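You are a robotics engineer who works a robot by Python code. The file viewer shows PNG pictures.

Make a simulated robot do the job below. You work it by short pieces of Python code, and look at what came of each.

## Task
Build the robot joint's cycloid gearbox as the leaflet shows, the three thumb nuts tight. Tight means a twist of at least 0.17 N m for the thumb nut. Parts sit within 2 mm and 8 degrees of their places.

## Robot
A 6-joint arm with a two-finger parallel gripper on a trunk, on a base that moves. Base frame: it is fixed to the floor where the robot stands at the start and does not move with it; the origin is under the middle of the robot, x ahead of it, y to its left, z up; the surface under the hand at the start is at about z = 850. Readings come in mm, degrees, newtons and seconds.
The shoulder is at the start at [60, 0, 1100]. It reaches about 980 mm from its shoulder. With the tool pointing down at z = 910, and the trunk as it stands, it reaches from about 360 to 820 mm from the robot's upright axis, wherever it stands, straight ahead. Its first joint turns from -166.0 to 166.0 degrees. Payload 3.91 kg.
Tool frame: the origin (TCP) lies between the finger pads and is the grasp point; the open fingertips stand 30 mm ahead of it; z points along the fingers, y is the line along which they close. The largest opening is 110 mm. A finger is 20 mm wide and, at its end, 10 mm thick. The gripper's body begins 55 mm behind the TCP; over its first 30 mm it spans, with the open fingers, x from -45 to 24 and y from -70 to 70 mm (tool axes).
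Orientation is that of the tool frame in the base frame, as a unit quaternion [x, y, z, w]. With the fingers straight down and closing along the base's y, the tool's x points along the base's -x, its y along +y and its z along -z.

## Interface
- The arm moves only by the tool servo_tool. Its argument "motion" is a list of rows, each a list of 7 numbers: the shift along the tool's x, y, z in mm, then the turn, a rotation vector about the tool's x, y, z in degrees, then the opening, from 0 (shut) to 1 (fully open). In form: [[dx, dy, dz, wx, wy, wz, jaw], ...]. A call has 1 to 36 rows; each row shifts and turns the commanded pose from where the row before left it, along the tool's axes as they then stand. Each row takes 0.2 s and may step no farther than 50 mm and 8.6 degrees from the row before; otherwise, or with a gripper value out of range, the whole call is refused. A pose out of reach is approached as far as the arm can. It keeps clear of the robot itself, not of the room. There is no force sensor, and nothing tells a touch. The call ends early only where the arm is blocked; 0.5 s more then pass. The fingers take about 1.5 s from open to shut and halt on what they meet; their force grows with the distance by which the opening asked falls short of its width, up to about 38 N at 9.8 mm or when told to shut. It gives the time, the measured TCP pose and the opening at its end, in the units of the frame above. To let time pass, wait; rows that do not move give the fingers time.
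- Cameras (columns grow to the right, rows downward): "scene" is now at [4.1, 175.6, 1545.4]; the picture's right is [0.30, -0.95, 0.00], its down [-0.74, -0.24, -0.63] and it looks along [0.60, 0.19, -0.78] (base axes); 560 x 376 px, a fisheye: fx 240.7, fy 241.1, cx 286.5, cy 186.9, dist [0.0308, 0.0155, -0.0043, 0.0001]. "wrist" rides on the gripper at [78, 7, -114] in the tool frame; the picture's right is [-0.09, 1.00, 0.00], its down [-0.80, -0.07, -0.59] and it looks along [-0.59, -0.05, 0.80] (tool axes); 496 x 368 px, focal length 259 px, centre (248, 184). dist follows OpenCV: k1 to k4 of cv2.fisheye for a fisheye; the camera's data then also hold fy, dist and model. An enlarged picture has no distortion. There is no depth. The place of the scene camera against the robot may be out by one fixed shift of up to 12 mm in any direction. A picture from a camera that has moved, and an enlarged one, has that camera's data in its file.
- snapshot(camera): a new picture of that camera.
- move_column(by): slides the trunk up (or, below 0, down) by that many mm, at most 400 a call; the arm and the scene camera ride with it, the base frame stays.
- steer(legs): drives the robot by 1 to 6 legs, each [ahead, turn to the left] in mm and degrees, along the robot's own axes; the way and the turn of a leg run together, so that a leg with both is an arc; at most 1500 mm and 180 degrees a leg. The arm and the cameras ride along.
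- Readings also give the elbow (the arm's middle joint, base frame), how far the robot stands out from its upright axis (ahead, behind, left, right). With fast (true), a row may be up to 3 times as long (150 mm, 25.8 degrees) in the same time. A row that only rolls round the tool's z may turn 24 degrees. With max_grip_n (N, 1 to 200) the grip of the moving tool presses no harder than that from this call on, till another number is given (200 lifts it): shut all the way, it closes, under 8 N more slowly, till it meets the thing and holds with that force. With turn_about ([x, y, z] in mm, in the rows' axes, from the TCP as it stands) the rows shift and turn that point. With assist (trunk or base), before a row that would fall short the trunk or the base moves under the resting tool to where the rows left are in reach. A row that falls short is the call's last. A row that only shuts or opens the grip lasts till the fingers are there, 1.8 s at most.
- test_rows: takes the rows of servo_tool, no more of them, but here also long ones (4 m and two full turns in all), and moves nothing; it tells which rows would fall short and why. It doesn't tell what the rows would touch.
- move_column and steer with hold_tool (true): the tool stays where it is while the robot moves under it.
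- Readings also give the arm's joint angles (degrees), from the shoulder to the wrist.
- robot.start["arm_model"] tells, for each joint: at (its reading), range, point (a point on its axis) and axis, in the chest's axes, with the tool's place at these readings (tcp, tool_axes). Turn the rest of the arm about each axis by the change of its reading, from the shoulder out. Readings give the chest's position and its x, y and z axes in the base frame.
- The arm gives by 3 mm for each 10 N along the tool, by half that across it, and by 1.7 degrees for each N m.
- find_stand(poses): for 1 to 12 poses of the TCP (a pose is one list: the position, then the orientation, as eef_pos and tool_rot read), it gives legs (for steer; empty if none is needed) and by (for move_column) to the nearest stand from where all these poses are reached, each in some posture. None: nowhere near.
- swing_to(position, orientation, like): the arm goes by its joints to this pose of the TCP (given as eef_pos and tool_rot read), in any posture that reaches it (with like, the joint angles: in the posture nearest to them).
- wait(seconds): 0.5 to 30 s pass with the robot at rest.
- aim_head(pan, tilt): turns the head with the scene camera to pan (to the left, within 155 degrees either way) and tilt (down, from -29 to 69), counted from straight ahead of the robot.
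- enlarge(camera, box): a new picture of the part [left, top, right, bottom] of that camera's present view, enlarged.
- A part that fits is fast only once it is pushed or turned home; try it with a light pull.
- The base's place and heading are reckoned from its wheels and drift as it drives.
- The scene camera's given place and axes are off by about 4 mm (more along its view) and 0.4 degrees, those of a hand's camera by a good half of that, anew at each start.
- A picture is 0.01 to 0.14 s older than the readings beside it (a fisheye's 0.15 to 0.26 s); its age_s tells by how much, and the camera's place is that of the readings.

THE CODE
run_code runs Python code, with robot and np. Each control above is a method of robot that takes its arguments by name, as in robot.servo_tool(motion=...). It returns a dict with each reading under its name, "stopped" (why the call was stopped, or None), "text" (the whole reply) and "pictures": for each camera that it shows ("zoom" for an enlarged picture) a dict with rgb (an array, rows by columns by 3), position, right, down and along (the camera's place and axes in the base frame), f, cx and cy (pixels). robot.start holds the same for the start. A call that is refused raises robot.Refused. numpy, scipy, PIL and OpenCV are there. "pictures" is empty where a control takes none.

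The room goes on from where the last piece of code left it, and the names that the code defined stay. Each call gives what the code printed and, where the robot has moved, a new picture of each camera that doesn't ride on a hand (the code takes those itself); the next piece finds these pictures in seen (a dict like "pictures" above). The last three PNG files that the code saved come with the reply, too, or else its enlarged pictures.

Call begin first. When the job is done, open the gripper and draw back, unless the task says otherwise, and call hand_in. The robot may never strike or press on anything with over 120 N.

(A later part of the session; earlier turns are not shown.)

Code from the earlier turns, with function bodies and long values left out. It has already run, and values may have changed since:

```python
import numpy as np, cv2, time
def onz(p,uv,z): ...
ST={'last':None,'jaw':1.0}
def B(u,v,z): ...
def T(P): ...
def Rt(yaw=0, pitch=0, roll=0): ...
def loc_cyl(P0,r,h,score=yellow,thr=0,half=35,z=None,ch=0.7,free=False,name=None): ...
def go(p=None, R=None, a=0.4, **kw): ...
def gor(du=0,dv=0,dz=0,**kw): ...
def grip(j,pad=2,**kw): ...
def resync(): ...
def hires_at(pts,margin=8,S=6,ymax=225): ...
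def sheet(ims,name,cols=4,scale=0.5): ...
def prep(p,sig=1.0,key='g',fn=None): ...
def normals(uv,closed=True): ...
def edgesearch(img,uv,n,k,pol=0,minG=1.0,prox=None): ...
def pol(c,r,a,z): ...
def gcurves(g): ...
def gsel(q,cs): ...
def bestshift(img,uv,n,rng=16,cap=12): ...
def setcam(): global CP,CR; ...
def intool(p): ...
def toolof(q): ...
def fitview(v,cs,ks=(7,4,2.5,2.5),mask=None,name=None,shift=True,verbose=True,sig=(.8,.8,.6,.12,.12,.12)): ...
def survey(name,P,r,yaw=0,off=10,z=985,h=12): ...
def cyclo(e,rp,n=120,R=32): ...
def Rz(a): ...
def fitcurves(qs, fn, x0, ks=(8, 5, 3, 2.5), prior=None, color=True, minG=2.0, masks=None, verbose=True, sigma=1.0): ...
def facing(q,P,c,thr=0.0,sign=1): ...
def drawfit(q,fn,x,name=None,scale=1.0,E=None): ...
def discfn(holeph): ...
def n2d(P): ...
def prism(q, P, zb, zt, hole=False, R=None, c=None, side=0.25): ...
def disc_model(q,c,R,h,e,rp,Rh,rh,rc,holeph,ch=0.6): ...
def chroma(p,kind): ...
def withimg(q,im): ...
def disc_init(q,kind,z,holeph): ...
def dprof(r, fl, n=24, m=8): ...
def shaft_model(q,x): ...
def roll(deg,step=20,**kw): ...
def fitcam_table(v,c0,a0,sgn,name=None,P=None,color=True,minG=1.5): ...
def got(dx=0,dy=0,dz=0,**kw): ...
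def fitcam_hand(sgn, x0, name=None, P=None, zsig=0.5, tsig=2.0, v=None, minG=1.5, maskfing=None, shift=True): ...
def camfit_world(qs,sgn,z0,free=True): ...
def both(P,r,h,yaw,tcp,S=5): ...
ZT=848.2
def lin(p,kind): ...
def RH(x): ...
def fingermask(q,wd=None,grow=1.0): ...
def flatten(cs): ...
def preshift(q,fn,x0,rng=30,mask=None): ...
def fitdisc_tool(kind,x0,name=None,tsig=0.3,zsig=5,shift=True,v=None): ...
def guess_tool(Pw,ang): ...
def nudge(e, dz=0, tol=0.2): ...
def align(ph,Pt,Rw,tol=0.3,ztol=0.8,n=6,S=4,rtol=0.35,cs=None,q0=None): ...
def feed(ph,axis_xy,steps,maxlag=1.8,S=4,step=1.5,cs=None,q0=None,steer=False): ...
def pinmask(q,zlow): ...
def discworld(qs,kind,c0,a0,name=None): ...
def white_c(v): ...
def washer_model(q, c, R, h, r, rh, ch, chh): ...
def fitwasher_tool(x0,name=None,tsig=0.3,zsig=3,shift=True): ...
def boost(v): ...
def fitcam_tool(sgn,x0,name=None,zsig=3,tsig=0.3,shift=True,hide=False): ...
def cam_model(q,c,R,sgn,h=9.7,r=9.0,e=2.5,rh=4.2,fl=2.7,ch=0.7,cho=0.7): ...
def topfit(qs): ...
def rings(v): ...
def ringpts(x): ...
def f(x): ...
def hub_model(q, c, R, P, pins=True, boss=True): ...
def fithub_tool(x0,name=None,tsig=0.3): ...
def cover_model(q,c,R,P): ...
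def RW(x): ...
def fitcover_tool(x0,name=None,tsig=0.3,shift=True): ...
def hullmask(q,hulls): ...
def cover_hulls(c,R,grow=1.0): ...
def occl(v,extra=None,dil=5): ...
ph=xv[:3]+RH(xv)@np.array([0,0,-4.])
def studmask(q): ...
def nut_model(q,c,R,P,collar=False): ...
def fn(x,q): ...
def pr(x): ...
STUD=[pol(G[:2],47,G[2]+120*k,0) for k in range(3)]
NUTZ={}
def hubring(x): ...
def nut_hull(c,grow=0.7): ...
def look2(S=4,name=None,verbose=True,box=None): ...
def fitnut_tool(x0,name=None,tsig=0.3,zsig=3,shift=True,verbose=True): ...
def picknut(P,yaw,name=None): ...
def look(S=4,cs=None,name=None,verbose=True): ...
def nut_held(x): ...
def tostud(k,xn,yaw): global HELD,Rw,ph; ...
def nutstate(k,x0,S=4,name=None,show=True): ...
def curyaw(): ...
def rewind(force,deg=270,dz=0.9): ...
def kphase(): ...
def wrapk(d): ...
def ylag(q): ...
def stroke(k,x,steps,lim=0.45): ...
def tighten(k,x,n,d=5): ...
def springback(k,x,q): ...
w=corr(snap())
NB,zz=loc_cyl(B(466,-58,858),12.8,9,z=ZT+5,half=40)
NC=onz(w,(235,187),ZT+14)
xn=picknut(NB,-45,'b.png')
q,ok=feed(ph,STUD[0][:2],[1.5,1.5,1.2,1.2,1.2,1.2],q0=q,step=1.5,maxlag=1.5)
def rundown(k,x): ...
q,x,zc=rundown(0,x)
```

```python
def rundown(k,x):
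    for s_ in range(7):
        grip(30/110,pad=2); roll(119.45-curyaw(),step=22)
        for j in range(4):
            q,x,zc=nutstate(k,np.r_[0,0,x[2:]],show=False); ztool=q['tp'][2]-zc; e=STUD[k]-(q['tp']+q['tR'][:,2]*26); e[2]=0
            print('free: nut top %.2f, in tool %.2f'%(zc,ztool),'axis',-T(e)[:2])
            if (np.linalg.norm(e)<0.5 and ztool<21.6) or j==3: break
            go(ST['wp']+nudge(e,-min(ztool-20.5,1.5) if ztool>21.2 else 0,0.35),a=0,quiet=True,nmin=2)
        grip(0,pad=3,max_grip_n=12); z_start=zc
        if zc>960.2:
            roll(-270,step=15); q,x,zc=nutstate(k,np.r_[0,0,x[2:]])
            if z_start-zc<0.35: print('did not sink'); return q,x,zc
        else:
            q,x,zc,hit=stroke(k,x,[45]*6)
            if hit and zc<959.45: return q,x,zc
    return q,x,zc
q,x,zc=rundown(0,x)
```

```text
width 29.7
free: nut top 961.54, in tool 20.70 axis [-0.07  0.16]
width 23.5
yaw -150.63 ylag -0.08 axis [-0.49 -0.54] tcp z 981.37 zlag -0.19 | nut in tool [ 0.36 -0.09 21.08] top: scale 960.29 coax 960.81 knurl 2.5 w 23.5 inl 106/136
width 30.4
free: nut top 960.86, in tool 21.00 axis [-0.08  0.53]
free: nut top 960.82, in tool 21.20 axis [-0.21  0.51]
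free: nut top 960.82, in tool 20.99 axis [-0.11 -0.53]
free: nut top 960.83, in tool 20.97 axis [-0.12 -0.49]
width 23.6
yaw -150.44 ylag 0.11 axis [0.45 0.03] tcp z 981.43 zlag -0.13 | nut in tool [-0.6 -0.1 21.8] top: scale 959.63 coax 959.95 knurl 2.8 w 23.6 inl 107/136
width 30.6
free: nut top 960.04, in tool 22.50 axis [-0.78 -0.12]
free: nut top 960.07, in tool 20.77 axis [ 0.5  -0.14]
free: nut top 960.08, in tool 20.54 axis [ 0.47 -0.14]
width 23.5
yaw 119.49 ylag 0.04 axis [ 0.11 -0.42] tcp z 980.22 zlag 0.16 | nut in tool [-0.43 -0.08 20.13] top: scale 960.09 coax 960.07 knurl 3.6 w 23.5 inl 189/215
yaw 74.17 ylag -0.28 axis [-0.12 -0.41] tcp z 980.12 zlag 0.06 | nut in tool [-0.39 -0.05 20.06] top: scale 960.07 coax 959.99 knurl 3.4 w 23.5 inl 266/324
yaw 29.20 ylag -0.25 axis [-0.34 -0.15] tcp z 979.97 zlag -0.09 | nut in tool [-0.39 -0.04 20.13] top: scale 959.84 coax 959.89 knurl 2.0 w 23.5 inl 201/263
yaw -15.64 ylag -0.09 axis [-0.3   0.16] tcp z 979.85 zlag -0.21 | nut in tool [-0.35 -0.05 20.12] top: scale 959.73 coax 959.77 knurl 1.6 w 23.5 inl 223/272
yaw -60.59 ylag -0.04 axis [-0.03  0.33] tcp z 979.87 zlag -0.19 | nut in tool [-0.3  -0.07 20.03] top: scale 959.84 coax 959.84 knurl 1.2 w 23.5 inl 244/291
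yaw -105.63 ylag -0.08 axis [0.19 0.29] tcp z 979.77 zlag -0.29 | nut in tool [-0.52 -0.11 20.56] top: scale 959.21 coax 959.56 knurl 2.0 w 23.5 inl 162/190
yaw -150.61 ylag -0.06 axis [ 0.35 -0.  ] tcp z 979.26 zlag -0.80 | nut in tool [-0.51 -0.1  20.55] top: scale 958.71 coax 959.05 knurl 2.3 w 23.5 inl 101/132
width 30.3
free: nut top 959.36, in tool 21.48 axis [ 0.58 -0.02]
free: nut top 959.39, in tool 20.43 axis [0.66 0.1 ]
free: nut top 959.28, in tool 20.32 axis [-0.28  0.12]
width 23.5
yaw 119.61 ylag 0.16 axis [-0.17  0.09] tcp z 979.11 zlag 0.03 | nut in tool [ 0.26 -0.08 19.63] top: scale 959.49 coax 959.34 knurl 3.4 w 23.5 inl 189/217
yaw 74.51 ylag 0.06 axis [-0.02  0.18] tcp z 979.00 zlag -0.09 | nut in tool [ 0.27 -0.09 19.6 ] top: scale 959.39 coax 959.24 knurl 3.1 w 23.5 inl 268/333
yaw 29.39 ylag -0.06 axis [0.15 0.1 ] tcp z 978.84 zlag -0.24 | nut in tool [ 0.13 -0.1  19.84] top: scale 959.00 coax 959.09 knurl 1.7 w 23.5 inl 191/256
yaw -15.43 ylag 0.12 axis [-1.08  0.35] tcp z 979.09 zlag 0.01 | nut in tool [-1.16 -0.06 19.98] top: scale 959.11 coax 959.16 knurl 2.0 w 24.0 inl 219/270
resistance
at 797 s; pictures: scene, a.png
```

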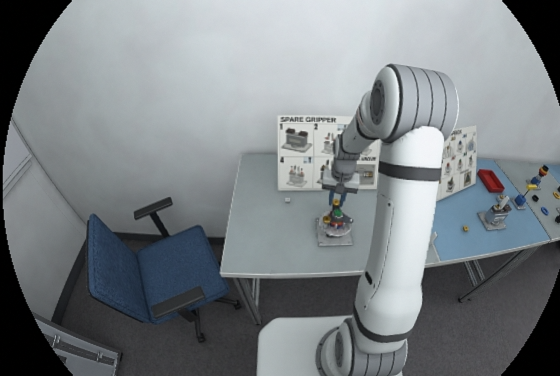

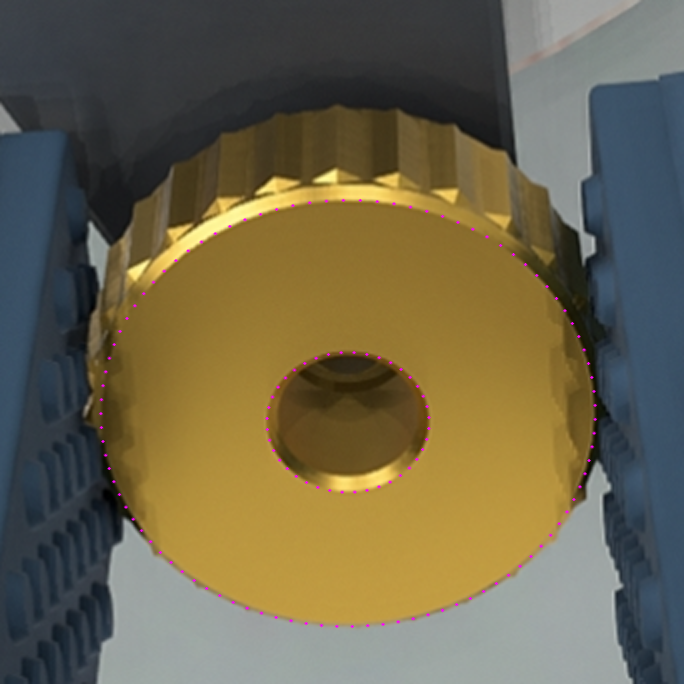

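```python
def finish(k,x,yaw,force=25,nmax=16):
    grip(30/110,pad=2); roll(yaw-curyaw(),step=22)
    q,x,zc=nutstate(k,np.r_[0,0,x[2:]]); grip(0,pad=3,max_grip_n=force)
    q,x,zc=nutstate(k,x); k0=kphase(); y0=q['yaw']; slip=0; adv0=0
    for i in range(nmax):
        roll(-5); q,x,zc=nutstate(k,x,show=False); k1=kphase(); ds=wrapk(k1-k0); slip+=ds; k0=k1; turned=(y0-q['yaw']+180)%360-180; adv=turned+slip
        print('turned %.2f'%turned,'slip %.1f'%slip,'nut advanced %.1f'%adv,'ylag %.2f'%ylag(q),'w',ST['last']['width'],'top %.2f'%zc)
        if adv>12 and ds<-0.9: break
    return springback(k,x,q)
q,x=finish(0,x,44.45)
```

```text
width 29.7
yaw 44.57 ylag 0.12 axis [-0.78  0.  ] tcp z 979.52 zlag 0.44 | nut in tool [-0.71 -0.58 20.69] top: scale 958.83 coax 959.09 knurl -1.8 w 29.7 inl 206/275
width 23.4
yaw 44.64 ylag 0.19 axis [-0.37 -0.27] tcp z 979.23 zlag 0.15 | nut in tool [-0.47 -0.08 20.12] top: scale 959.11 coax 959.13 knurl -1.7 w 23.4 inl 206/275
turned 4.75 slip -3.1 nut advanced 1.7 ylag 0.44 w 23.4 top 959.14
turned 9.92 slip -8.0 nut advanced 1.9 ylag 0.27 w 23.4 top 959.07
turned 15.12 slip -13.3 nut advanced 1.9 ylag 0.07 w 23.4 top 959.07
turned 19.76 slip -17.3 nut advanced 2.5 ylag 0.43 w 23.4 top 959.07
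turned 24.70 slip -18.4 nut advanced 6.3 ylag 0.49 w 23.3 top 959.03
turned 29.92 slip -19.2 nut advanced 10.7 ylag 0.27 w 23.3 top 959.04
turned 34.79 slip -19.4 nut advanced 15.4 ylag 0.40 w 23.3 top 959.04
turned 39.71 slip -19.8 nut advanced 19.9 ylag 0.48 w 23.3 top 959.09
turned 44.53 slip -20.3 nut advanced 24.2 ylag 0.66 w 23.4 top 959.09
turned 49.55 slip -20.8 nut advanced 28.7 ylag 0.64 w 23.4 top 959.11
turned 54.58 slip -21.6 nut advanced 33.0 ylag 0.61 w 23.4 top 959.09
turned 59.63 slip -22.5 nut advanced 37.1 ylag 0.56 w 23.4 top 959.12
width 30.2
yaw -15.64 ylag -0.09 axis [0.07 0.08] tcp z 979.86 zlag 0.78 | nut in tool [-0.09 -0.11 21.04] top: scale 958.82 coax 959.08 knurl 0.8 w 30.2 inl 224/271
spring-back 0.646 deg = 0.38 N m
at 810 s; pictures: scene, 3048_zoom.png, 3049_zoom.png, 3051_zoom.png
```

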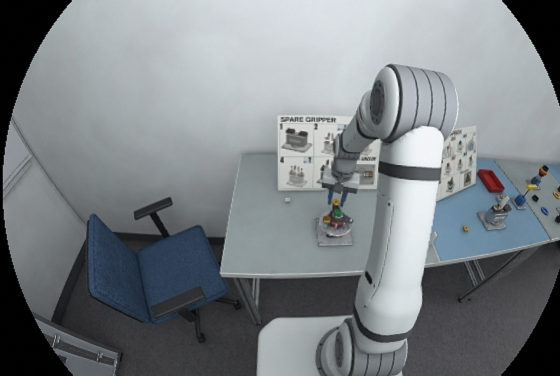

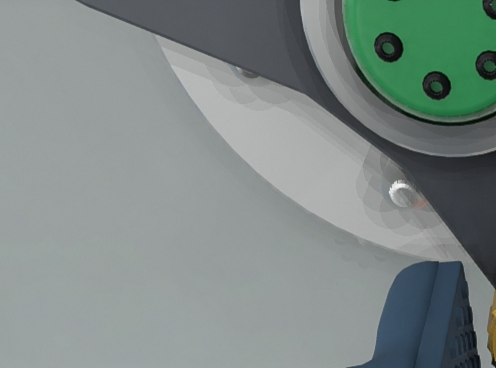

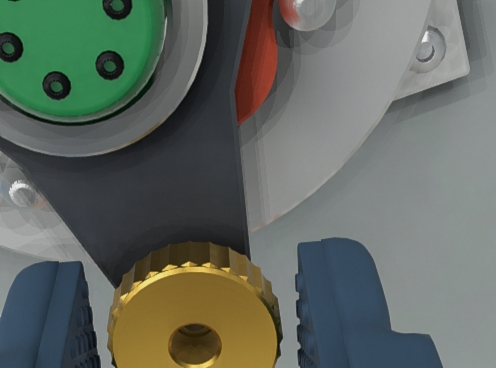

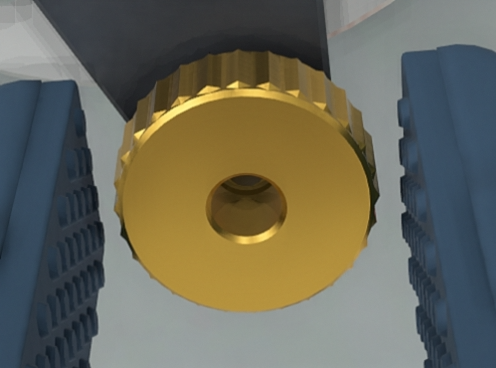

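```python
NUTZ[0]=959.1; HELD=[]
gor(dz=8,a=0,step=3,quiet=True); gor(dz=60,a=0,quiet=True)
go(B(530,300,1060),Rt(0),a=0,jaw=0.38,quiet=True); go(B(505,-120,1040),Rt(-45),a=0); go(B(510,-126,960),a=0)
NC,zz=loc_cyl(B(512,-128,858),12.8,9,z=ZT+5,half=40)
assert np.linalg.norm(T(NC)[:2]-[512,-128])<12
xn=picknut(NC,-45,'b.png')
gor(dz=140,a=0,quiet=True); go(B(520,300,1050),Rt(0),a=0,quiet=True)
q,ok=tostud(2,xn,119.45)
q=look(4,name='a.png')
```

```text
at [ 508.69 -122.38 1041.5 ] err [ 3.69 -2.38  1.5 ] rerr [0.16 0.03 0.01] w 42.2
at [ 513.76 -126.86  960.8 ] err [ 3.76 -0.86  0.8 ] rerr [0.06 0.1  0.01] w 42.2
loc [ 513.26 -129.31  853.2 ] [] rms 1.70
nut top in tool [ 1.54 -2.76 50.28  0.   -0.   -0.04] pts 124
nut top in tool [ 0.19  0.35 32.73  0.   -0.02 -0.07] pts 135
nut top in tool [-0.13 -0.47 21.02  0.   -0.03 -0.09] pts 132
width 23.6
nut top in tool [ 0.11 -0.11 21.03  0.   -0.12 -0.05] pts 105
  miss [-1.02 -0.55 -0.38] rot [-0.05  0.14 -0.09] inl 173/199
  miss [-1.17 -0.51 -0.36] rot [-0.07  0.12 -0.09] inl 172/197
  miss [-0.45  0.45 -0.73] rot [-0.07  0.11 -0.1 ] inl 151/177
  miss [-0.25  0.39  0.12] rot [-0.06  0.12 -0.09] inl 163/189
  part z 962.30 off [ 0.3  -0.37] lag 0.43 yaw 119.51 tilt [0.12 0.1 ] w 23.6 inl 161/191
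  part z 957.88 off [-0.94  0.32] lag 0.01 yaw 119.51 tilt [0.13 0.09] w 23.6 inl 159/180
  part z 955.34 off [0.22 0.28] lag 0.47 yaw 119.50 tilt [0.14 0.12] w 23.6 inl 146/169
  part z 953.37 off [0.02 0.37] lag 0.49 yaw 119.53 tilt [0.11 0.06] w 23.6 inl 148/171
true [527.53 404.3  988.4 ] yaw 119.53 tilt [0.11 0.06] | true-cmd [1.75 0.49 0.96] inl 149/172 sd [0.09 0.11 0.13 0.08 0.05 0.07]
at 840 s; pictures: scene, b.png, a.png
```

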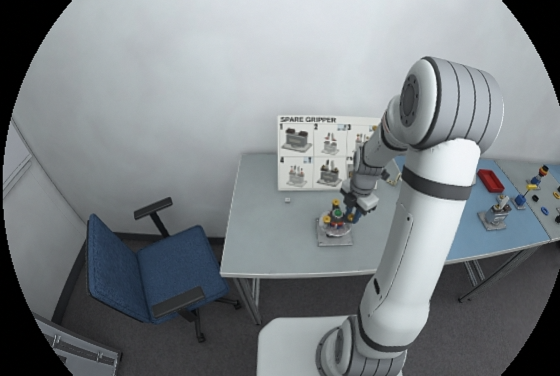

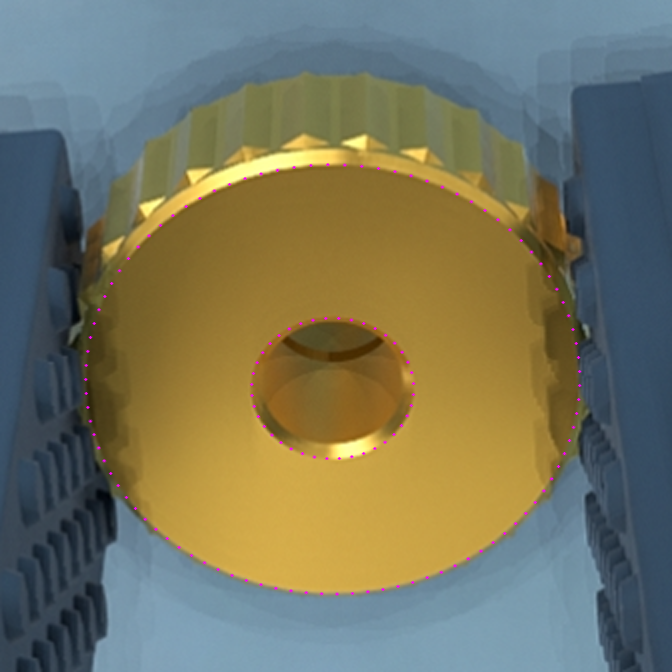

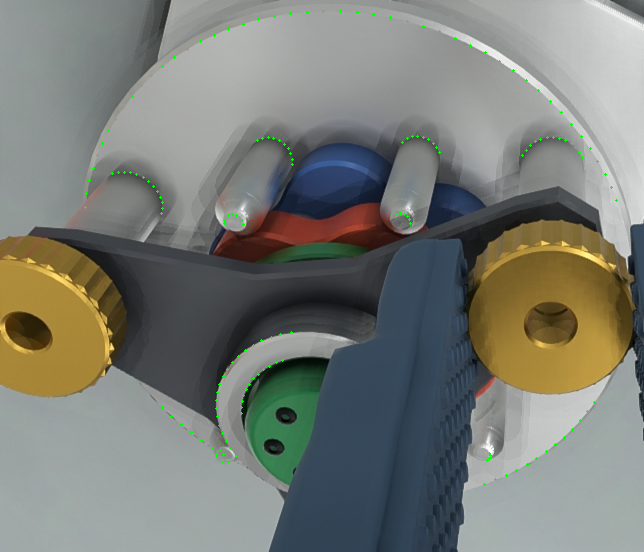

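```python
q,ok=feed(ph,STUD[2][:2],[1.5,1.5,1.2,1.2,1.2,1.2],q0=q,step=1.5,maxlag=1.5)
q,x,zc=nutstate(2,xn,name='a.png')
if not ok and 962<zc<964:
    for i in range(3):
        roll(-90,step=15); q,x,zc=nutstate(2,x,name='b.png')
print(ST['last']['joint angles'])
```

```text
part z 951.96 off [0.42 0.38] lag 0.09 yaw 119.53 tilt [0.12 0.03] w 23.6 inl 153/185
  part z 950.28 off [0.26 0.4 ] lag -0.10 yaw 119.53 tilt [0.12 0.03] w 23.6 inl 142/170
  part z 948.85 off [-0.08  0.19] lag -0.32 yaw 119.51 tilt [0.1  0.04] w 23.6 inl 137/169
  part z 948.86 off [-0.08  0.18] lag 0.88 yaw 119.52 tilt [0.13 0.04] w 23.6 inl 139/169
  part z 948.87 off [-0.08  0.17] lag 2.10 yaw 119.52 tilt [0.15 0.04] w 23.6 inl 144/171
yaw 119.53 ylag 0.08 axis [-0.25  0.2 ] tcp z 983.90 zlag 3.05 | nut in tool [ 0.31 -0.1  20.94] top: scale 962.96 coax 962.94 knurl 0.6 w 23.6 inl 144/171
yaw 30.03 ylag 0.58 axis [0.27 0.18] tcp z 983.60 zlag 2.76 | nut in tool [ 0.28 -0.12 20.91] top: scale 962.69 coax 962.77 knurl -0.5 w 23.6 inl 118/144
yaw -60.42 ylag 0.13 axis [ 0.23 -0.32] tcp z 983.13 zlag 2.29 | nut in tool [ 0.46 -0.05 20.35] top: scale 962.79 coax 962.68 knurl -1.3 w 23.6 inl 227/259
yaw -150.51 ylag 0.04 axis [-0.25 -0.28] tcp z 982.86 zlag 2.01 | nut in tool [ 0.07 -0.08 21.06] top: scale 961.79 coax 962.26 knurl 1.5 w 23.5 inl 204/288
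[7.9, 19.0, 0.0, 125.1, -0.5, 35.8, 141.3]
at 848 s; pictures: scene, a.png, b.png
```

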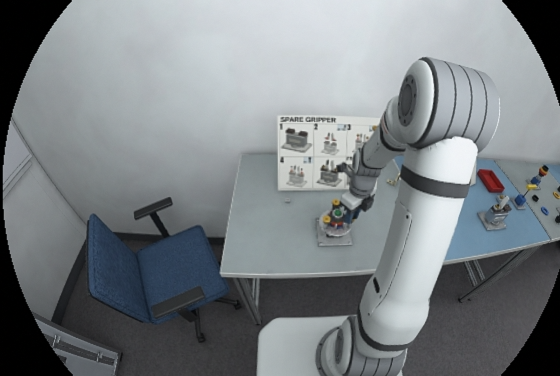

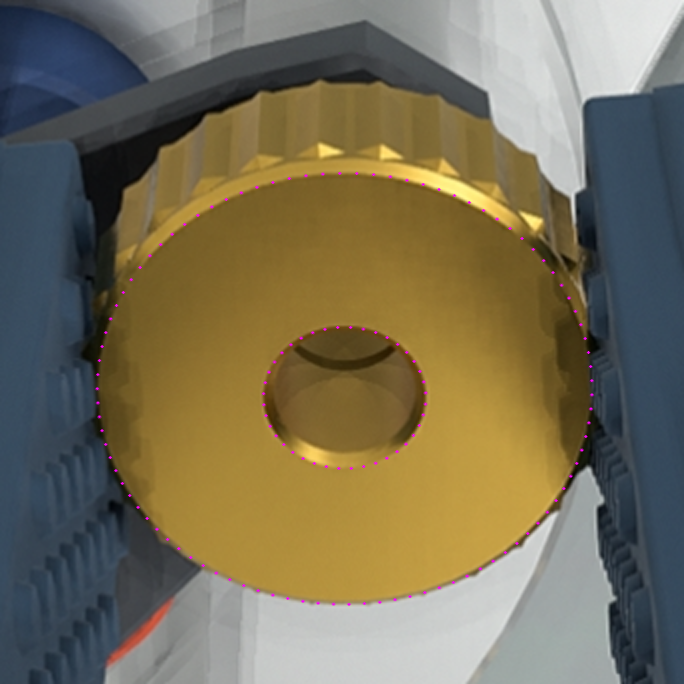

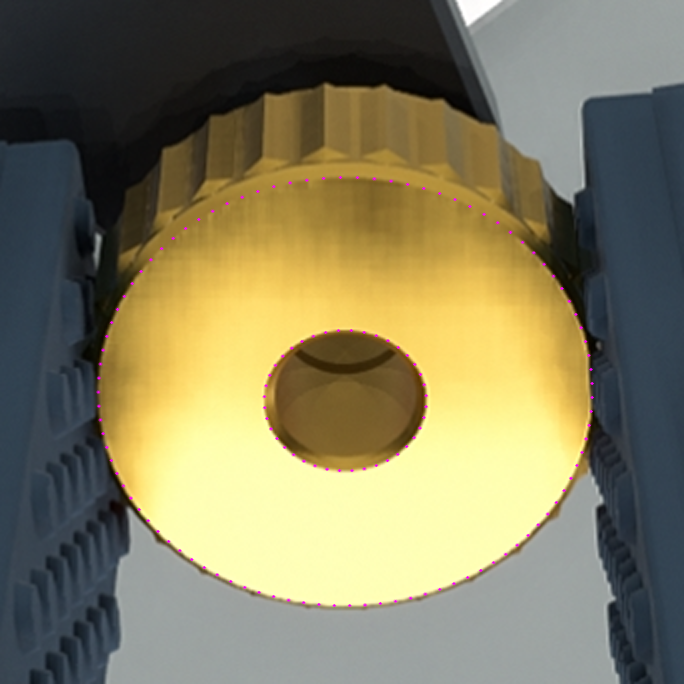

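```python
q,x,zc=rundown(2,x)
```

```text
width 30.1
free: nut top 962.29, in tool 19.61 axis [-0.6   0.58]
free: nut top 962.27, in tool 19.27 axis [-0.36 -0.51]
free: nut top 962.39, in tool 19.00 axis [ 0.7  -0.43]
free: nut top 962.40, in tool 19.03 axis [ 0.68 -0.44]
width 23.4
yaw -150.47 ylag 0.08 axis [-0.16 -0.25] tcp z 980.56 zlag -0.29 | nut in tool [-0.11 -0.11 19.6 ] top: scale 960.96 coax 961.52 knurl 4.4 w 23.7 inl 211/289
width 30.2
free: nut top 961.62, in tool 19.76 axis [0.43 0.75]
free: nut top 961.50, in tool 19.49 axis [-0.35 -0.24]
width 23.3
yaw -150.40 ylag 0.15 axis [ 0.21 -0.09] tcp z 980.67 zlag -0.18 | nut in tool [-0.42 -0.12 20.37] top: scale 960.30 coax 960.75 knurl 4.8 w 23.3 inl 203/279
width 30.4
free: nut top 960.80, in tool 20.43 axis [-0.46 -0.03]
width 23.4
yaw -150.31 ylag 0.24 axis [-0.07 -0.2 ] tcp z 981.12 zlag 0.28 | nut in tool [-0.17 -0.14 21.61] top: scale 959.51 coax 960.05 knurl 5.4 w 23.4 inl 200/283
width 30.5
free: nut top 960.07, in tool 21.51 axis [0.28 0.04]
width 23.2
yaw 119.85 ylag 0.40 axis [-0.15 -0.  ] tcp z 981.77 zlag 0.92 | nut in tool [ 0.33 -0.07 21.4 ] top: scale 960.37 coax 959.93 knurl 6.2 w 23.2 inl 139/161
yaw 74.45 ylag 0.00 axis [-0.05  0.12] tcp z 981.75 zlag 0.91 | nut in tool [ 0.22 -0.09 21.62] top: scale 960.14 coax 959.95 knurl 6.1 w 23.2 inl 98/102
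yaw 29.47 ylag 0.02 axis [0.11 0.05] tcp z 981.49 zlag 0.64 | nut in tool [ 0.19 -0.11 21.67] top: scale 959.82 coax 959.72 knurl 5.0 w 23.2 inl 120/146
yaw -15.54 ylag 0.01 axis [0.14 0.01] tcp z 981.58 zlag 0.73 | nut in tool [ 0.25 -0.08 21.57] top: scale 960.02 coax 959.85 knurl 4.3 w 23.2 inl 198/220
yaw -60.52 ylag 0.03 axis [ 0.16 -0.14] tcp z 981.33 zlag 0.48 | nut in tool [ 0.42 -0.08 21.25] top: scale 960.08 coax 959.74 knurl 3.6 w 23.2 inl 233/271
yaw -105.44 ylag 0.11 axis [-0.16 -0.14] tcp z 980.99 zlag 0.15 | nut in tool [-0.04 -0.12 22.22] top: scale 958.77 coax 959.20 knurl 4.7 w 23.2 inl 186/230
yaw -150.74 ylag -0.19 axis [-0.04 -0.16] tcp z 981.24 zlag 0.40 | nut in tool [-0.15 -0.09 22.41] top: scale 958.83 coax 959.28 knurl 5.7 w 23.2 inl 202/282
width 30.5
free: nut top 959.34, in tool 22.85 axis [0.52 0.44]
free: nut top 959.28, in tool 21.77 axis [-0.35 -0.67]
free: nut top 959.32, in tool 20.36 axis [-0.2  -0.63]
free: nut top 959.35, in tool 20.18 axis [-0.2  0.4]
width 23.4
yaw 119.72 ylag 0.27 axis [-0.31  0.35] tcp z 979.88 zlag 1.80 | nut in tool [ 0.39 -0.09 20.75] top: scale 959.13 coax 959.20 knurl -5.9 w 23.4 inl 142/168
yaw 75.03 ylag 0.58 axis [0.02 0.39] tcp z 979.92 zlag 1.84 | nut in tool [ 0.34 -0.09 20.86] top: scale 959.06 coax 959.10 knurl -6.0 w 23.4 inl 93/96
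resistance
at 904 s; pictures: scene, a.png
```

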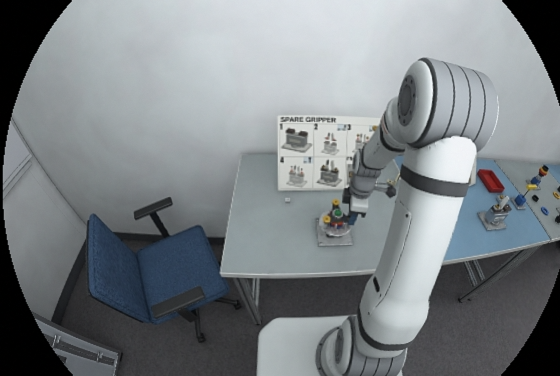

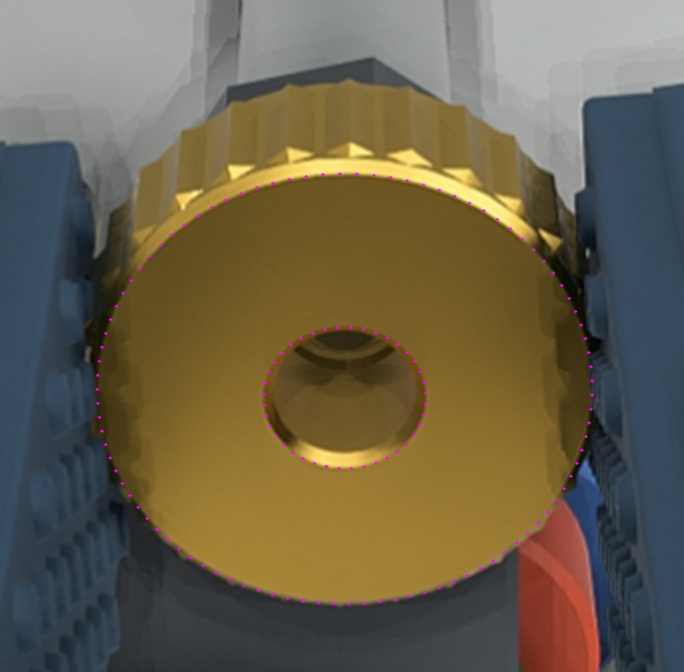

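```python
q,x,zc,hit=stroke(2,x,[45,45,45],lim=0.8)
print(hit,curyaw())
q,x=finish(2,x,-45.55,nmax=20)
```

```text
yaw 75.03 ylag 0.58 axis [0.02 0.39] tcp z 979.92 zlag 1.84 | nut in tool [ 0.34 -0.09 20.86] top: scale 959.06 coax 959.10 knurl -6.0 w 23.4 inl 93/96
yaw 30.32 ylag 0.87 axis [0.36 0.22] tcp z 979.77 zlag 1.69 | nut in tool [ 0.24 -0.12 20.9 ] top: scale 958.86 coax 959.13 knurl 5.1 w 23.4 inl 114/137
resistance
True 29.44999999999999
width 30.6
yaw -45.46 ylag 0.09 axis [-0.08  0.34] tcp z 977.88 zlag -0.20 | nut in tool [-0.38 -0.24 18.84] top: scale 959.04 coax 959.22 knurl 5.4 w 30.6 inl 225/254
width 23.9
yaw -45.46 ylag 0.09 axis [-0.11  0.16] tcp z 978.56 zlag 0.48 | nut in tool [-0.06 -0.07 19.08] top: scale 959.47 coax 959.31 knurl 5.4 w 23.9 inl 245/276
turned 4.61 slip -2.9 nut advanced 1.7 ylag 0.48 w 23.9 top 959.29
turned 9.80 slip -8.0 nut advanced 1.8 ylag 0.29 w 23.3 top 959.23
turned 14.60 slip -11.7 nut advanced 2.9 ylag 0.49 w 23.2 top 959.25
turned 19.83 slip -12.8 nut advanced 7.0 ylag 0.26 w 23.1 top 959.29
turned 24.35 slip -13.0 nut advanced 11.4 ylag 0.74 w 23.1 top 959.27
turned 29.63 slip -13.3 nut advanced 16.3 ylag 0.45 w 23.1 top 959.08
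turned 34.47 slip -13.5 nut advanced 21.0 ylag 0.62 w 23.1 top 959.10
turned 39.44 slip -13.7 nut advanced 25.7 ylag 0.65 w 23.1 top 959.08
turned 44.64 slip -13.9 nut advanced 30.7 ylag 0.44 w 23.1 top 958.90
turned 49.62 slip -14.1 nut advanced 35.5 ylag 0.47 w 23.1 top 958.92
turned 54.66 slip -14.5 nut advanced 40.1 ylag 0.43 w 23.1 top 958.86
turned 59.49 slip -14.6 nut advanced 44.9 ylag 0.60 w 23.1 top 958.85
turned 64.67 slip -14.8 nut advanced 49.9 ylag 0.41 w 23.1 top 958.82
turned 69.60 slip -15.1 nut advanced 54.5 ylag 0.49 w 23.1 top 958.87
turned 74.72 slip -15.3 nut advanced 59.4 ylag 0.37 w 23.1 top 958.91
turned 79.46 slip -15.5 nut advanced 63.9 ylag 0.63 w 23.1 top 958.89
turned 84.58 slip -15.8 nut advanced 68.8 ylag 0.51 w 23.2 top 958.98
turned 89.65 slip -19.2 nut advanced 70.4 ylag 0.44 w 23.3 top 959.02
width 30.4
yaw -135.05 ylag 0.50 axis [ 0.29 -0.11] tcp z 977.90 zlag -0.18 | nut in tool [-0.31 -0.14 19.37] top: scale 958.53 coax 958.81 knurl -1.1 w 30.4 inl 192/259
spring-back -0.069 deg = -0.04 N m
at 920 s; pictures: scene, a.png
```

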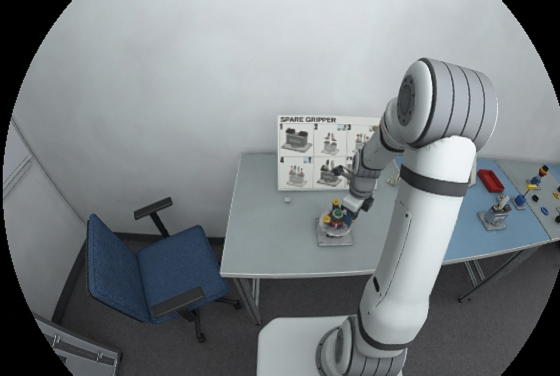

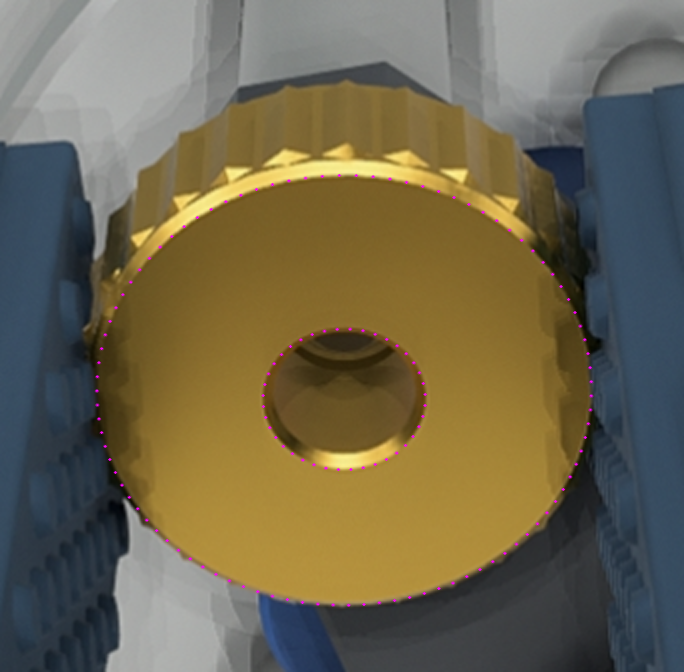

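```python
def probe(k,x,yaw,force=25,nmax=12,d=4):
    grip(30/110,pad=2); roll(yaw+10-curyaw(),step=22); roll(-10)
    q,x,zc=nutstate(k,np.r_[0,0,x[2:]]); grip(0,pad=3,max_grip_n=force)
    q,x,zc=nutstate(k,x); k0=kphase(); y0=q['yaw']; slip=0; held=False
    for i in range(nmax):
        roll(-d); q,x,zc=nutstate(k,x,show=False); k1=kphase(); ds=wrapk(k1-k0); slip+=ds; k0=k1; turned=(y0-q['yaw']+180)%360-180; adv=turned+slip
        print('turned %.2f'%turned,'slip %.1f'%slip,'nut advanced %.1f'%adv,'ylag %.2f'%ylag(q),'w',ST['last']['width'],'top %.2f'%zc,'J6',ST['last']['joint angles'][6],'inl %d/%d'%(q['inl'],q['n']))
        if ds>-0.6*d: held=True
        if held and ds<-0.25*d: break
    j0=ST['last']['joint angles']; r=springback(k,x,q); print(j0,ST['last']['joint angles']); return r
q,x=probe(2,x,-30.55)
q=look(5,name='a.png')
```

```text
width 30.4
yaw -30.53 ylag 0.02 axis [0.06 0.38] tcp z 978.76 zlag 0.68 | nut in tool [-0.2  -0.41 19.7 ] top: scale 959.06 coax 959.17 knurl -1.0 w 30.4 inl 209/234
width 23.4
yaw -30.54 ylag 0.01 axis [-0.12  0.11] tcp z 978.88 zlag 0.81 | nut in tool [-0.01 -0.06 19.44] top: scale 959.44 coax 959.21 knurl -1.0 w 23.4 inl 214/237
turned 3.66 slip -3.8 nut advanced -0.1 ylag 0.34 w 23.3 top 959.17 J6 24.3 inl 217/239
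turned 7.37 slip -7.4 nut advanced -0.1 ylag 0.63 w 23.3 top 959.15 J6 28.0 inl 225/262
turned 11.42 slip -11.1 nut advanced 0.3 ylag 0.59 w 23.3 top 959.16 J6 32.1 inl 235/269
turned 15.60 slip -14.9 nut advanced 0.7 ylag 0.40 w 23.3 top 959.20 J6 36.4 inl 246/278
turned 19.28 slip -18.3 nut advanced 1.0 ylag 0.72 w 23.6 top 959.16 J6 40.1 inl 241/268
turned 23.68 slip -22.6 nut advanced 1.1 ylag 0.33 w 23.6 top 959.16 J6 44.6 inl 240/271
turned 27.57 slip -26.5 nut advanced 1.1 ylag 0.43 w 23.3 top 959.19 J6 48.6 inl 225/261
turned 31.57 slip -30.3 nut advanced 1.2 ylag 0.43 w 23.3 top 959.16 J6 52.6 inl 232/260
turned 35.47 slip -34.4 nut advanced 1.1 ylag 0.54 w 23.0 top 959.19 J6 56.5 inl 231/259
turned 39.32 slip -38.1 nut advanced 1.3 ylag 0.68 w 23.0 top 959.15 J6 60.4 inl 225/256
turned 43.39 slip -41.7 nut advanced 1.7 ylag 0.61 w 23.0 top 959.02 J6 64.5 inl 217/251
turned 47.28 slip -45.1 nut advanced 2.1 ylag 0.73 w 23.2 top 959.04 J6 68.5 inl 216/260
width 30.4
yaw -78.05 ylag 0.50 axis [-0.98  0.78] tcp z 978.14 zlag 0.06 | nut in tool [-1.27  0.79 19.62] top: scale 958.53 coax 959.04 knurl 5.4 w 30.4 inl 210/249
spring-back 0.222 deg = 0.13 N m
[7.9, 19.5, 0.0, 125.3, -0.1, 35.1, 68.5] [7.9, 19.4, 0.0, 125.5, -0.2, 35.0, 68.6]
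true [526.71 404.7  978.15] yaw -78.03 tilt [0.05 0.01] | true-cmd [0.96 0.78 0.07] inl 193/249 sd [0.07 0.03 0.07 0.04 0.04 0.07]
at 933 s; pictures: scene, a.png
```

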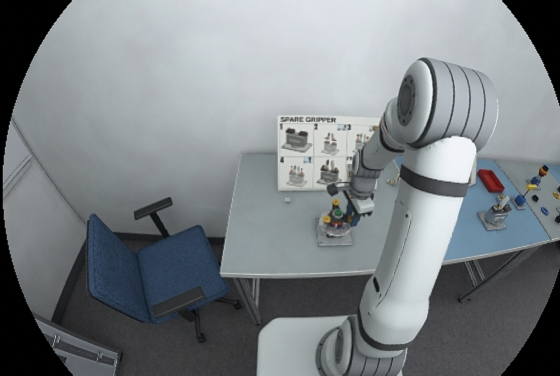

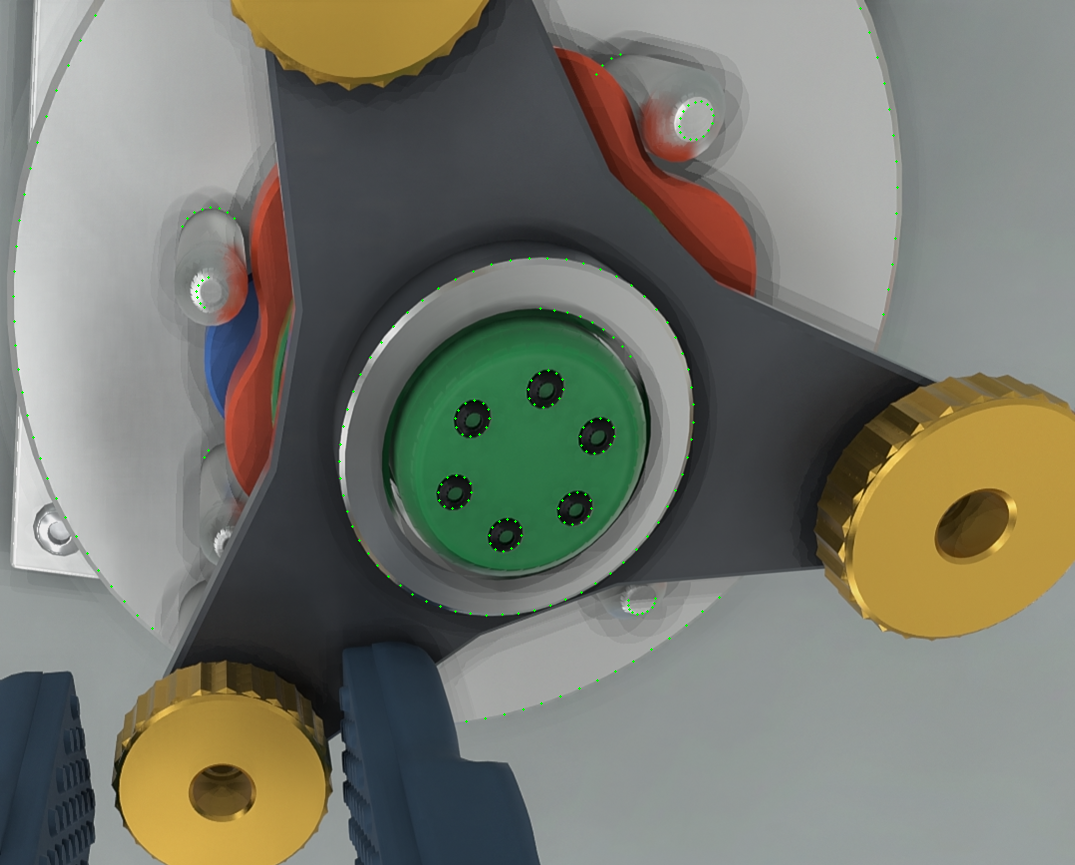

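```python
def lagseries(k,n,d=4,S=3):
    L=[]
    for i in range(n):
        roll(-d); q=look(S,verbose=False); L.append(ylag(q))
    L=np.array(L); print(L,'mean %.2f sd %.2f'%(L.mean(),L.std())); return L
roll(-20.55-curyaw(),step=22); roll(-10)
Lfree=lagseries(2,12)
```

```text
[0.09 0.53 0.4  0.37 0.43 0.24 0.2  0.01 0.26 0.15 0.13 0.43] mean 0.27 sd 0.15
at 942 s; pictures: scene, 3915_zoom.png, 3916_zoom.png, 3917_zoom.png
```

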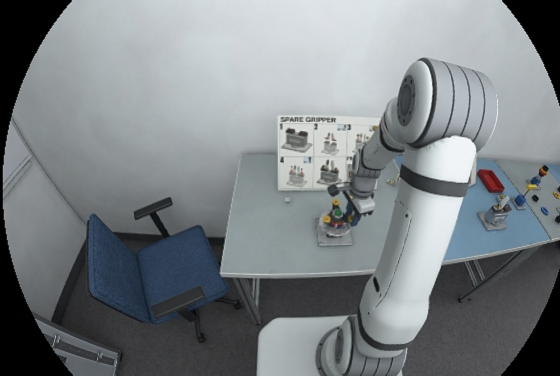

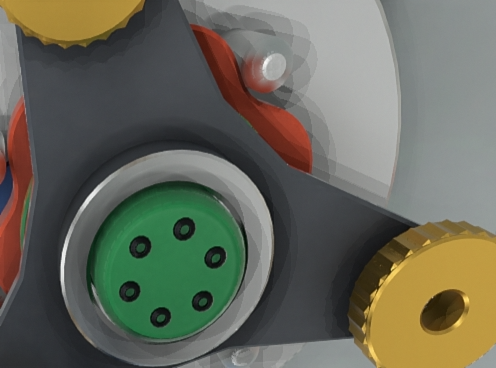

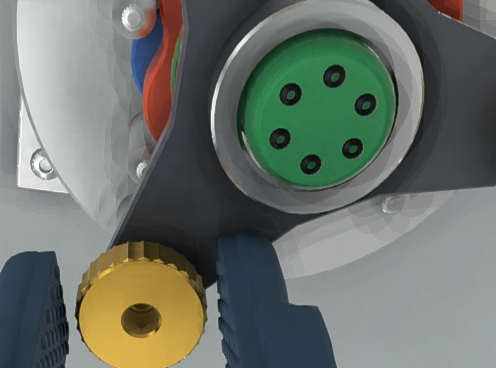

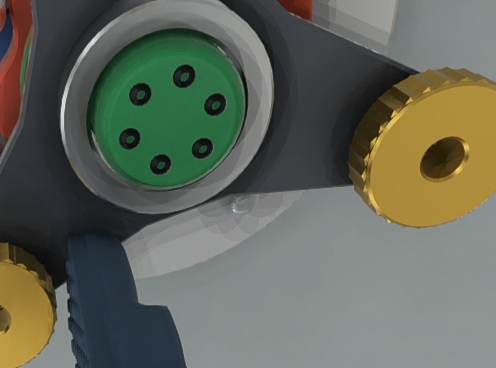

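```python
roll(-50.55-curyaw(),step=22)
gor(dz=7.5,a=0,quiet=True,step=3); gor(dz=-1,a=0,quiet=True)
q,x,zc=nutstate(2,np.r_[0,0,26,0,0,0]); off0=q['tp'][2]-ST['cp'][2]
grip(0,pad=4,max_grip_n=15)
q=look(4,verbose=False); z0=q['tp'][2]; c0=ST['cp'][2]; print('start',z0,z0-c0)
for i in range(12):
    gor(dz=-1.0,a=0,quiet=True); q=look(4,verbose=False)
    print('cmd %.1f'%(ST['cp'][2]-c0),'moved %.2f'%(q['tp'][2]-z0),'lag %.2f'%(q['tp'][2]-ST['cp'][2]),'w',ST['last']['width'])
    if q['tp'][2]-z0<-2.5 or ST['last'].get('stopped'): break
lag=q['tp'][2]-ST['cp'][2]
gor(dz=lag-0.3,a=0,quiet=True,step=2)
grip(30/110,pad=2); q=look(4)
```

```text
yaw -50.43 ylag 0.12 axis [0.56 0.37] tcp z 985.01 zlag 0.43 | nut in tool [-0.04 -0.71 26.04] top: scale 958.97 coax 959.17 knurl -5.7 w 30.4 inl 240/263
width 23.7
start 984.8171642223401 0.23759143799577487
cmd -1.0 moved 0.00 lag 1.24 w 23.7
cmd -2.0 moved -0.00 lag 2.24 w 23.7
cmd -3.0 moved -0.41 lag 2.83 w 23.9
cmd -4.0 moved -0.87 lag 3.37 w 23.9
cmd -5.0 moved -2.07 lag 3.17 w 24.0
cmd -6.0 moved -2.17 lag 4.07 w 23.3
cmd -7.0 moved -3.34 lag 3.89 w 23.9
width 29.2
true [527.82 404.13 982.36] yaw -50.38 tilt [-0.13  0.04] | true-cmd [2.07 0.21 1.19] inl 243/269 sd [0.08 0.04 0.08 0.04 0.05 0.06]
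at 951 s; pictures: scene, 4011_zoom.png, 4012_zoom.png, 4013_zoom.png
```

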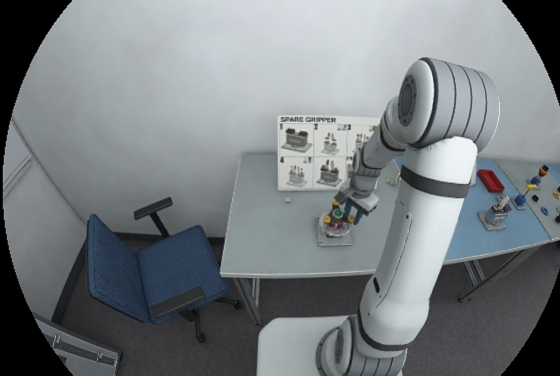

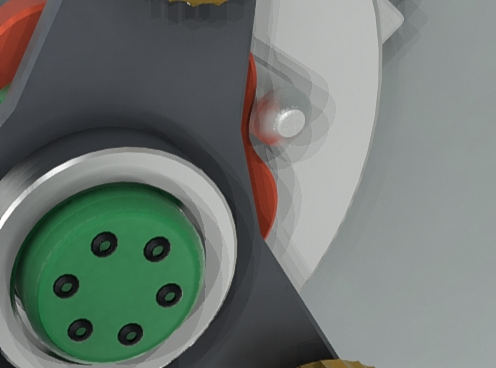

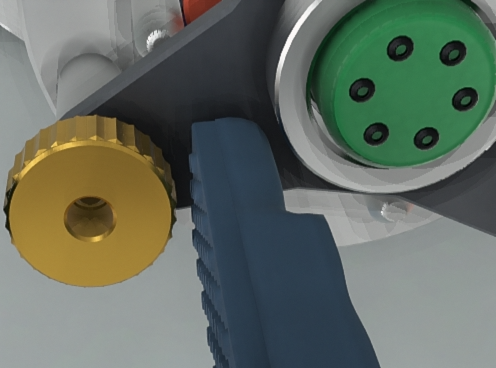

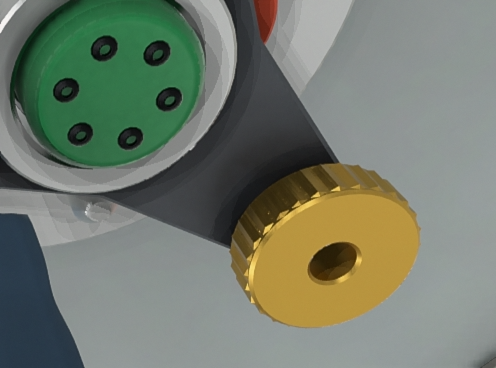

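```python
def centre(k,zt=20.3,n=5):
    x=np.array([0,0,zt,0,0,0.])
    for j in range(n):
        q=look(4,verbose=False); ztool=q['tp'][2]-959.1; e=STUD[k]-(q['tp']+q['tR'][:,2]*26); e[2]=0
        print('  nut top in tool %.2f'%ztool,'axis',-T(e)[:2],'inl %d/%d'%(q['inl'],q['n']))
        if (np.linalg.norm(e)<0.5 and abs(ztool-zt)<0.9) or j==n-1: break
        go(ST['wp']+nudge(e,-(ztool-zt)*0.85 if abs(ztool-zt)>0.6 else 0,0.3),a=0,quiet=True,nmin=2,step=3)
    return np.array([0,0,ztool,0,0,0.])
def hard(k,x,nmax=26,d=5):
    q,x,zc=nutstate(k,x); grip(0,pad=3,max_grip_n=200)
    q,x,zc=nutstate(k,x); k0=kphase(); y0=q['yaw']; slip=0; H=[]
    for i in range(nmax):
        roll(-d); q,x,zc=nutstate(k,x,show=False); k1=kphase(); ds=wrapk(k1-k0); slip+=ds; k0=k1; turned=(y0-q['yaw']+180)%360-180; adv=turned+slip; H.append((adv,ylag(q)))
        print('turned %.2f'%turned,'slip %.1f'%slip,'nut advanced %.1f'%adv,'ylag %.2f'%ylag(q),'w',ST['last']['width'],'top %.2f'%zc,'inl %d/%d'%(q['inl'],q['n']))
        if len(H)>=7 and H[-1][0]-H[-7][0]<3.5: print('slipping; mean lag %.2f'%np.mean([h[1] for h in H[-7:]])); break
        if ST['last'].get('stopped'): break
    grip(30/110,pad=3); q,x,zc=nutstate(k,x)
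    return q,x
roll(-10.55-curyaw(),step=22); roll(-10)
x=centre(2); q,x=hard(2,x)
```

```text
nut top in tool 22.51 axis [-0.17  0.32] inl 195/217
  nut top in tool 21.17 axis [-0.07  0.35] inl 192/212
yaw -20.19 ylag 0.36 axis [-0.07  0.35] tcp z 980.27 zlag 0.98 | nut in tool [-0.34 -0.38 21.4 ] top: scale 958.87 coax 959.15 knurl -0.7 w 29.2 inl 191/212
width 23.3
yaw -20.16 ylag 0.39 axis [-0.25  0.13] tcp z 980.19 zlag 0.89 | nut in tool [-0.32 -0.1  21.07] top: scale 959.11 coax 959.22 knurl -0.5 w 23.3 inl 206/231
turned 4.48 slip -0.0 nut advanced 4.4 ylag 0.91 w 23.3 top 959.16 inl 209/235
turned 9.71 slip -0.2 nut advanced 9.5 ylag 0.68 w 23.3 top 959.18 inl 216/236
turned 14.69 slip -4.0 nut advanced 10.7 ylag 0.69 w 23.4 top 959.14 inl 223/246
turned 19.81 slip -9.0 nut advanced 10.8 ylag 0.58 w 23.3 top 959.20 inl 243/279
turned 24.90 slip -14.0 nut advanced 10.9 ylag 0.49 w 23.1 top 959.17 inl 244/270
turned 29.95 slip -19.1 nut advanced 10.8 ylag 0.43 w 22.9 top 959.17 inl 245/270
turned 34.62 slip -22.4 nut advanced 12.3 ylag 0.77 w 22.9 top 959.15 inl 226/261
turned 39.42 slip -23.0 nut advanced 16.4 ylag 0.97 w 22.9 top 959.14 inl 239/265
turned 44.68 slip -23.1 nut advanced 21.5 ylag 0.71 w 22.9 top 959.14 inl 231/261
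turned 49.26 slip -23.4 nut advanced 25.9 ylag 1.12 w 22.9 top 959.16 inl 236/259
turned 54.47 slip -24.3 nut advanced 30.2 ylag 0.91 w 22.9 top 958.98 inl 221/254
turned 59.31 slip -24.8 nut advanced 34.5 ylag 1.08 w 22.9 top 958.98 inl 202/247
turned 64.20 slip -25.0 nut advanced 39.2 ylag 1.18 w 22.9 top 958.97 inl 204/250
turned 69.63 slip -27.9 nut advanced 41.8 ylag 0.75 w 23.1 top 958.81 inl 192/235
turned 74.82 slip -32.3 nut advanced 42.6 ylag 0.56 w 23.3 top 958.77 inl 186/228
turned 79.96 slip -36.9 nut advanced 43.1 ylag 0.43 w 23.3 top 958.72 inl 182/229
turned 85.21 slip -41.7 nut advanced 43.5 ylag 0.18 w 23.2 top 958.76 inl 189/230
turned 90.22 slip -46.6 nut advanced 43.7 ylag 0.16 w 22.9 top 958.75 inl 187/233
turned 95.13 slip -50.8 nut advanced 44.3 ylag 0.25 w 22.8 top 958.80 inl 191/241
turned 99.41 slip -53.2 nut advanced 46.2 ylag 0.98 w 23.1 top 958.80 inl 194/249
turned 104.41 slip -53.7 nut advanced 50.7 ylag 0.98 w 23.1 top 958.87 inl 203/253
turned 109.80 slip -58.5 nut advanced 51.3 ylag 0.59 w 23.2 top 958.86 inl 193/254
turned 114.65 slip -63.0 nut advanced 51.7 ylag 0.73 w 23.3 top 958.80 inl 201/256
turned 120.08 slip -68.0 nut advanced 52.1 ylag 0.31 w 23.2 top 958.96 inl 198/271
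turned 125.09 slip -73.1 nut advanced 52.0 ylag 0.30 w 23.0 top 958.92 inl 208/285
turned 129.62 slip -77.4 nut advanced 52.3 ylag 0.76 w 23.0 top 958.99 inl 211/288
width 30.0
yaw -150.35 ylag 0.20 axis [-0.57  0.1 ] tcp z 979.68 zlag 0.39 | nut in tool [ 0.31  0.39 20.99] top: scale 958.69 coax 958.93 knurl -1.3 w 30.0 inl 198/284
at 970 s; pictures: scene, 4302_zoom.png, 4303_zoom.png, 4305_zoom.png
```

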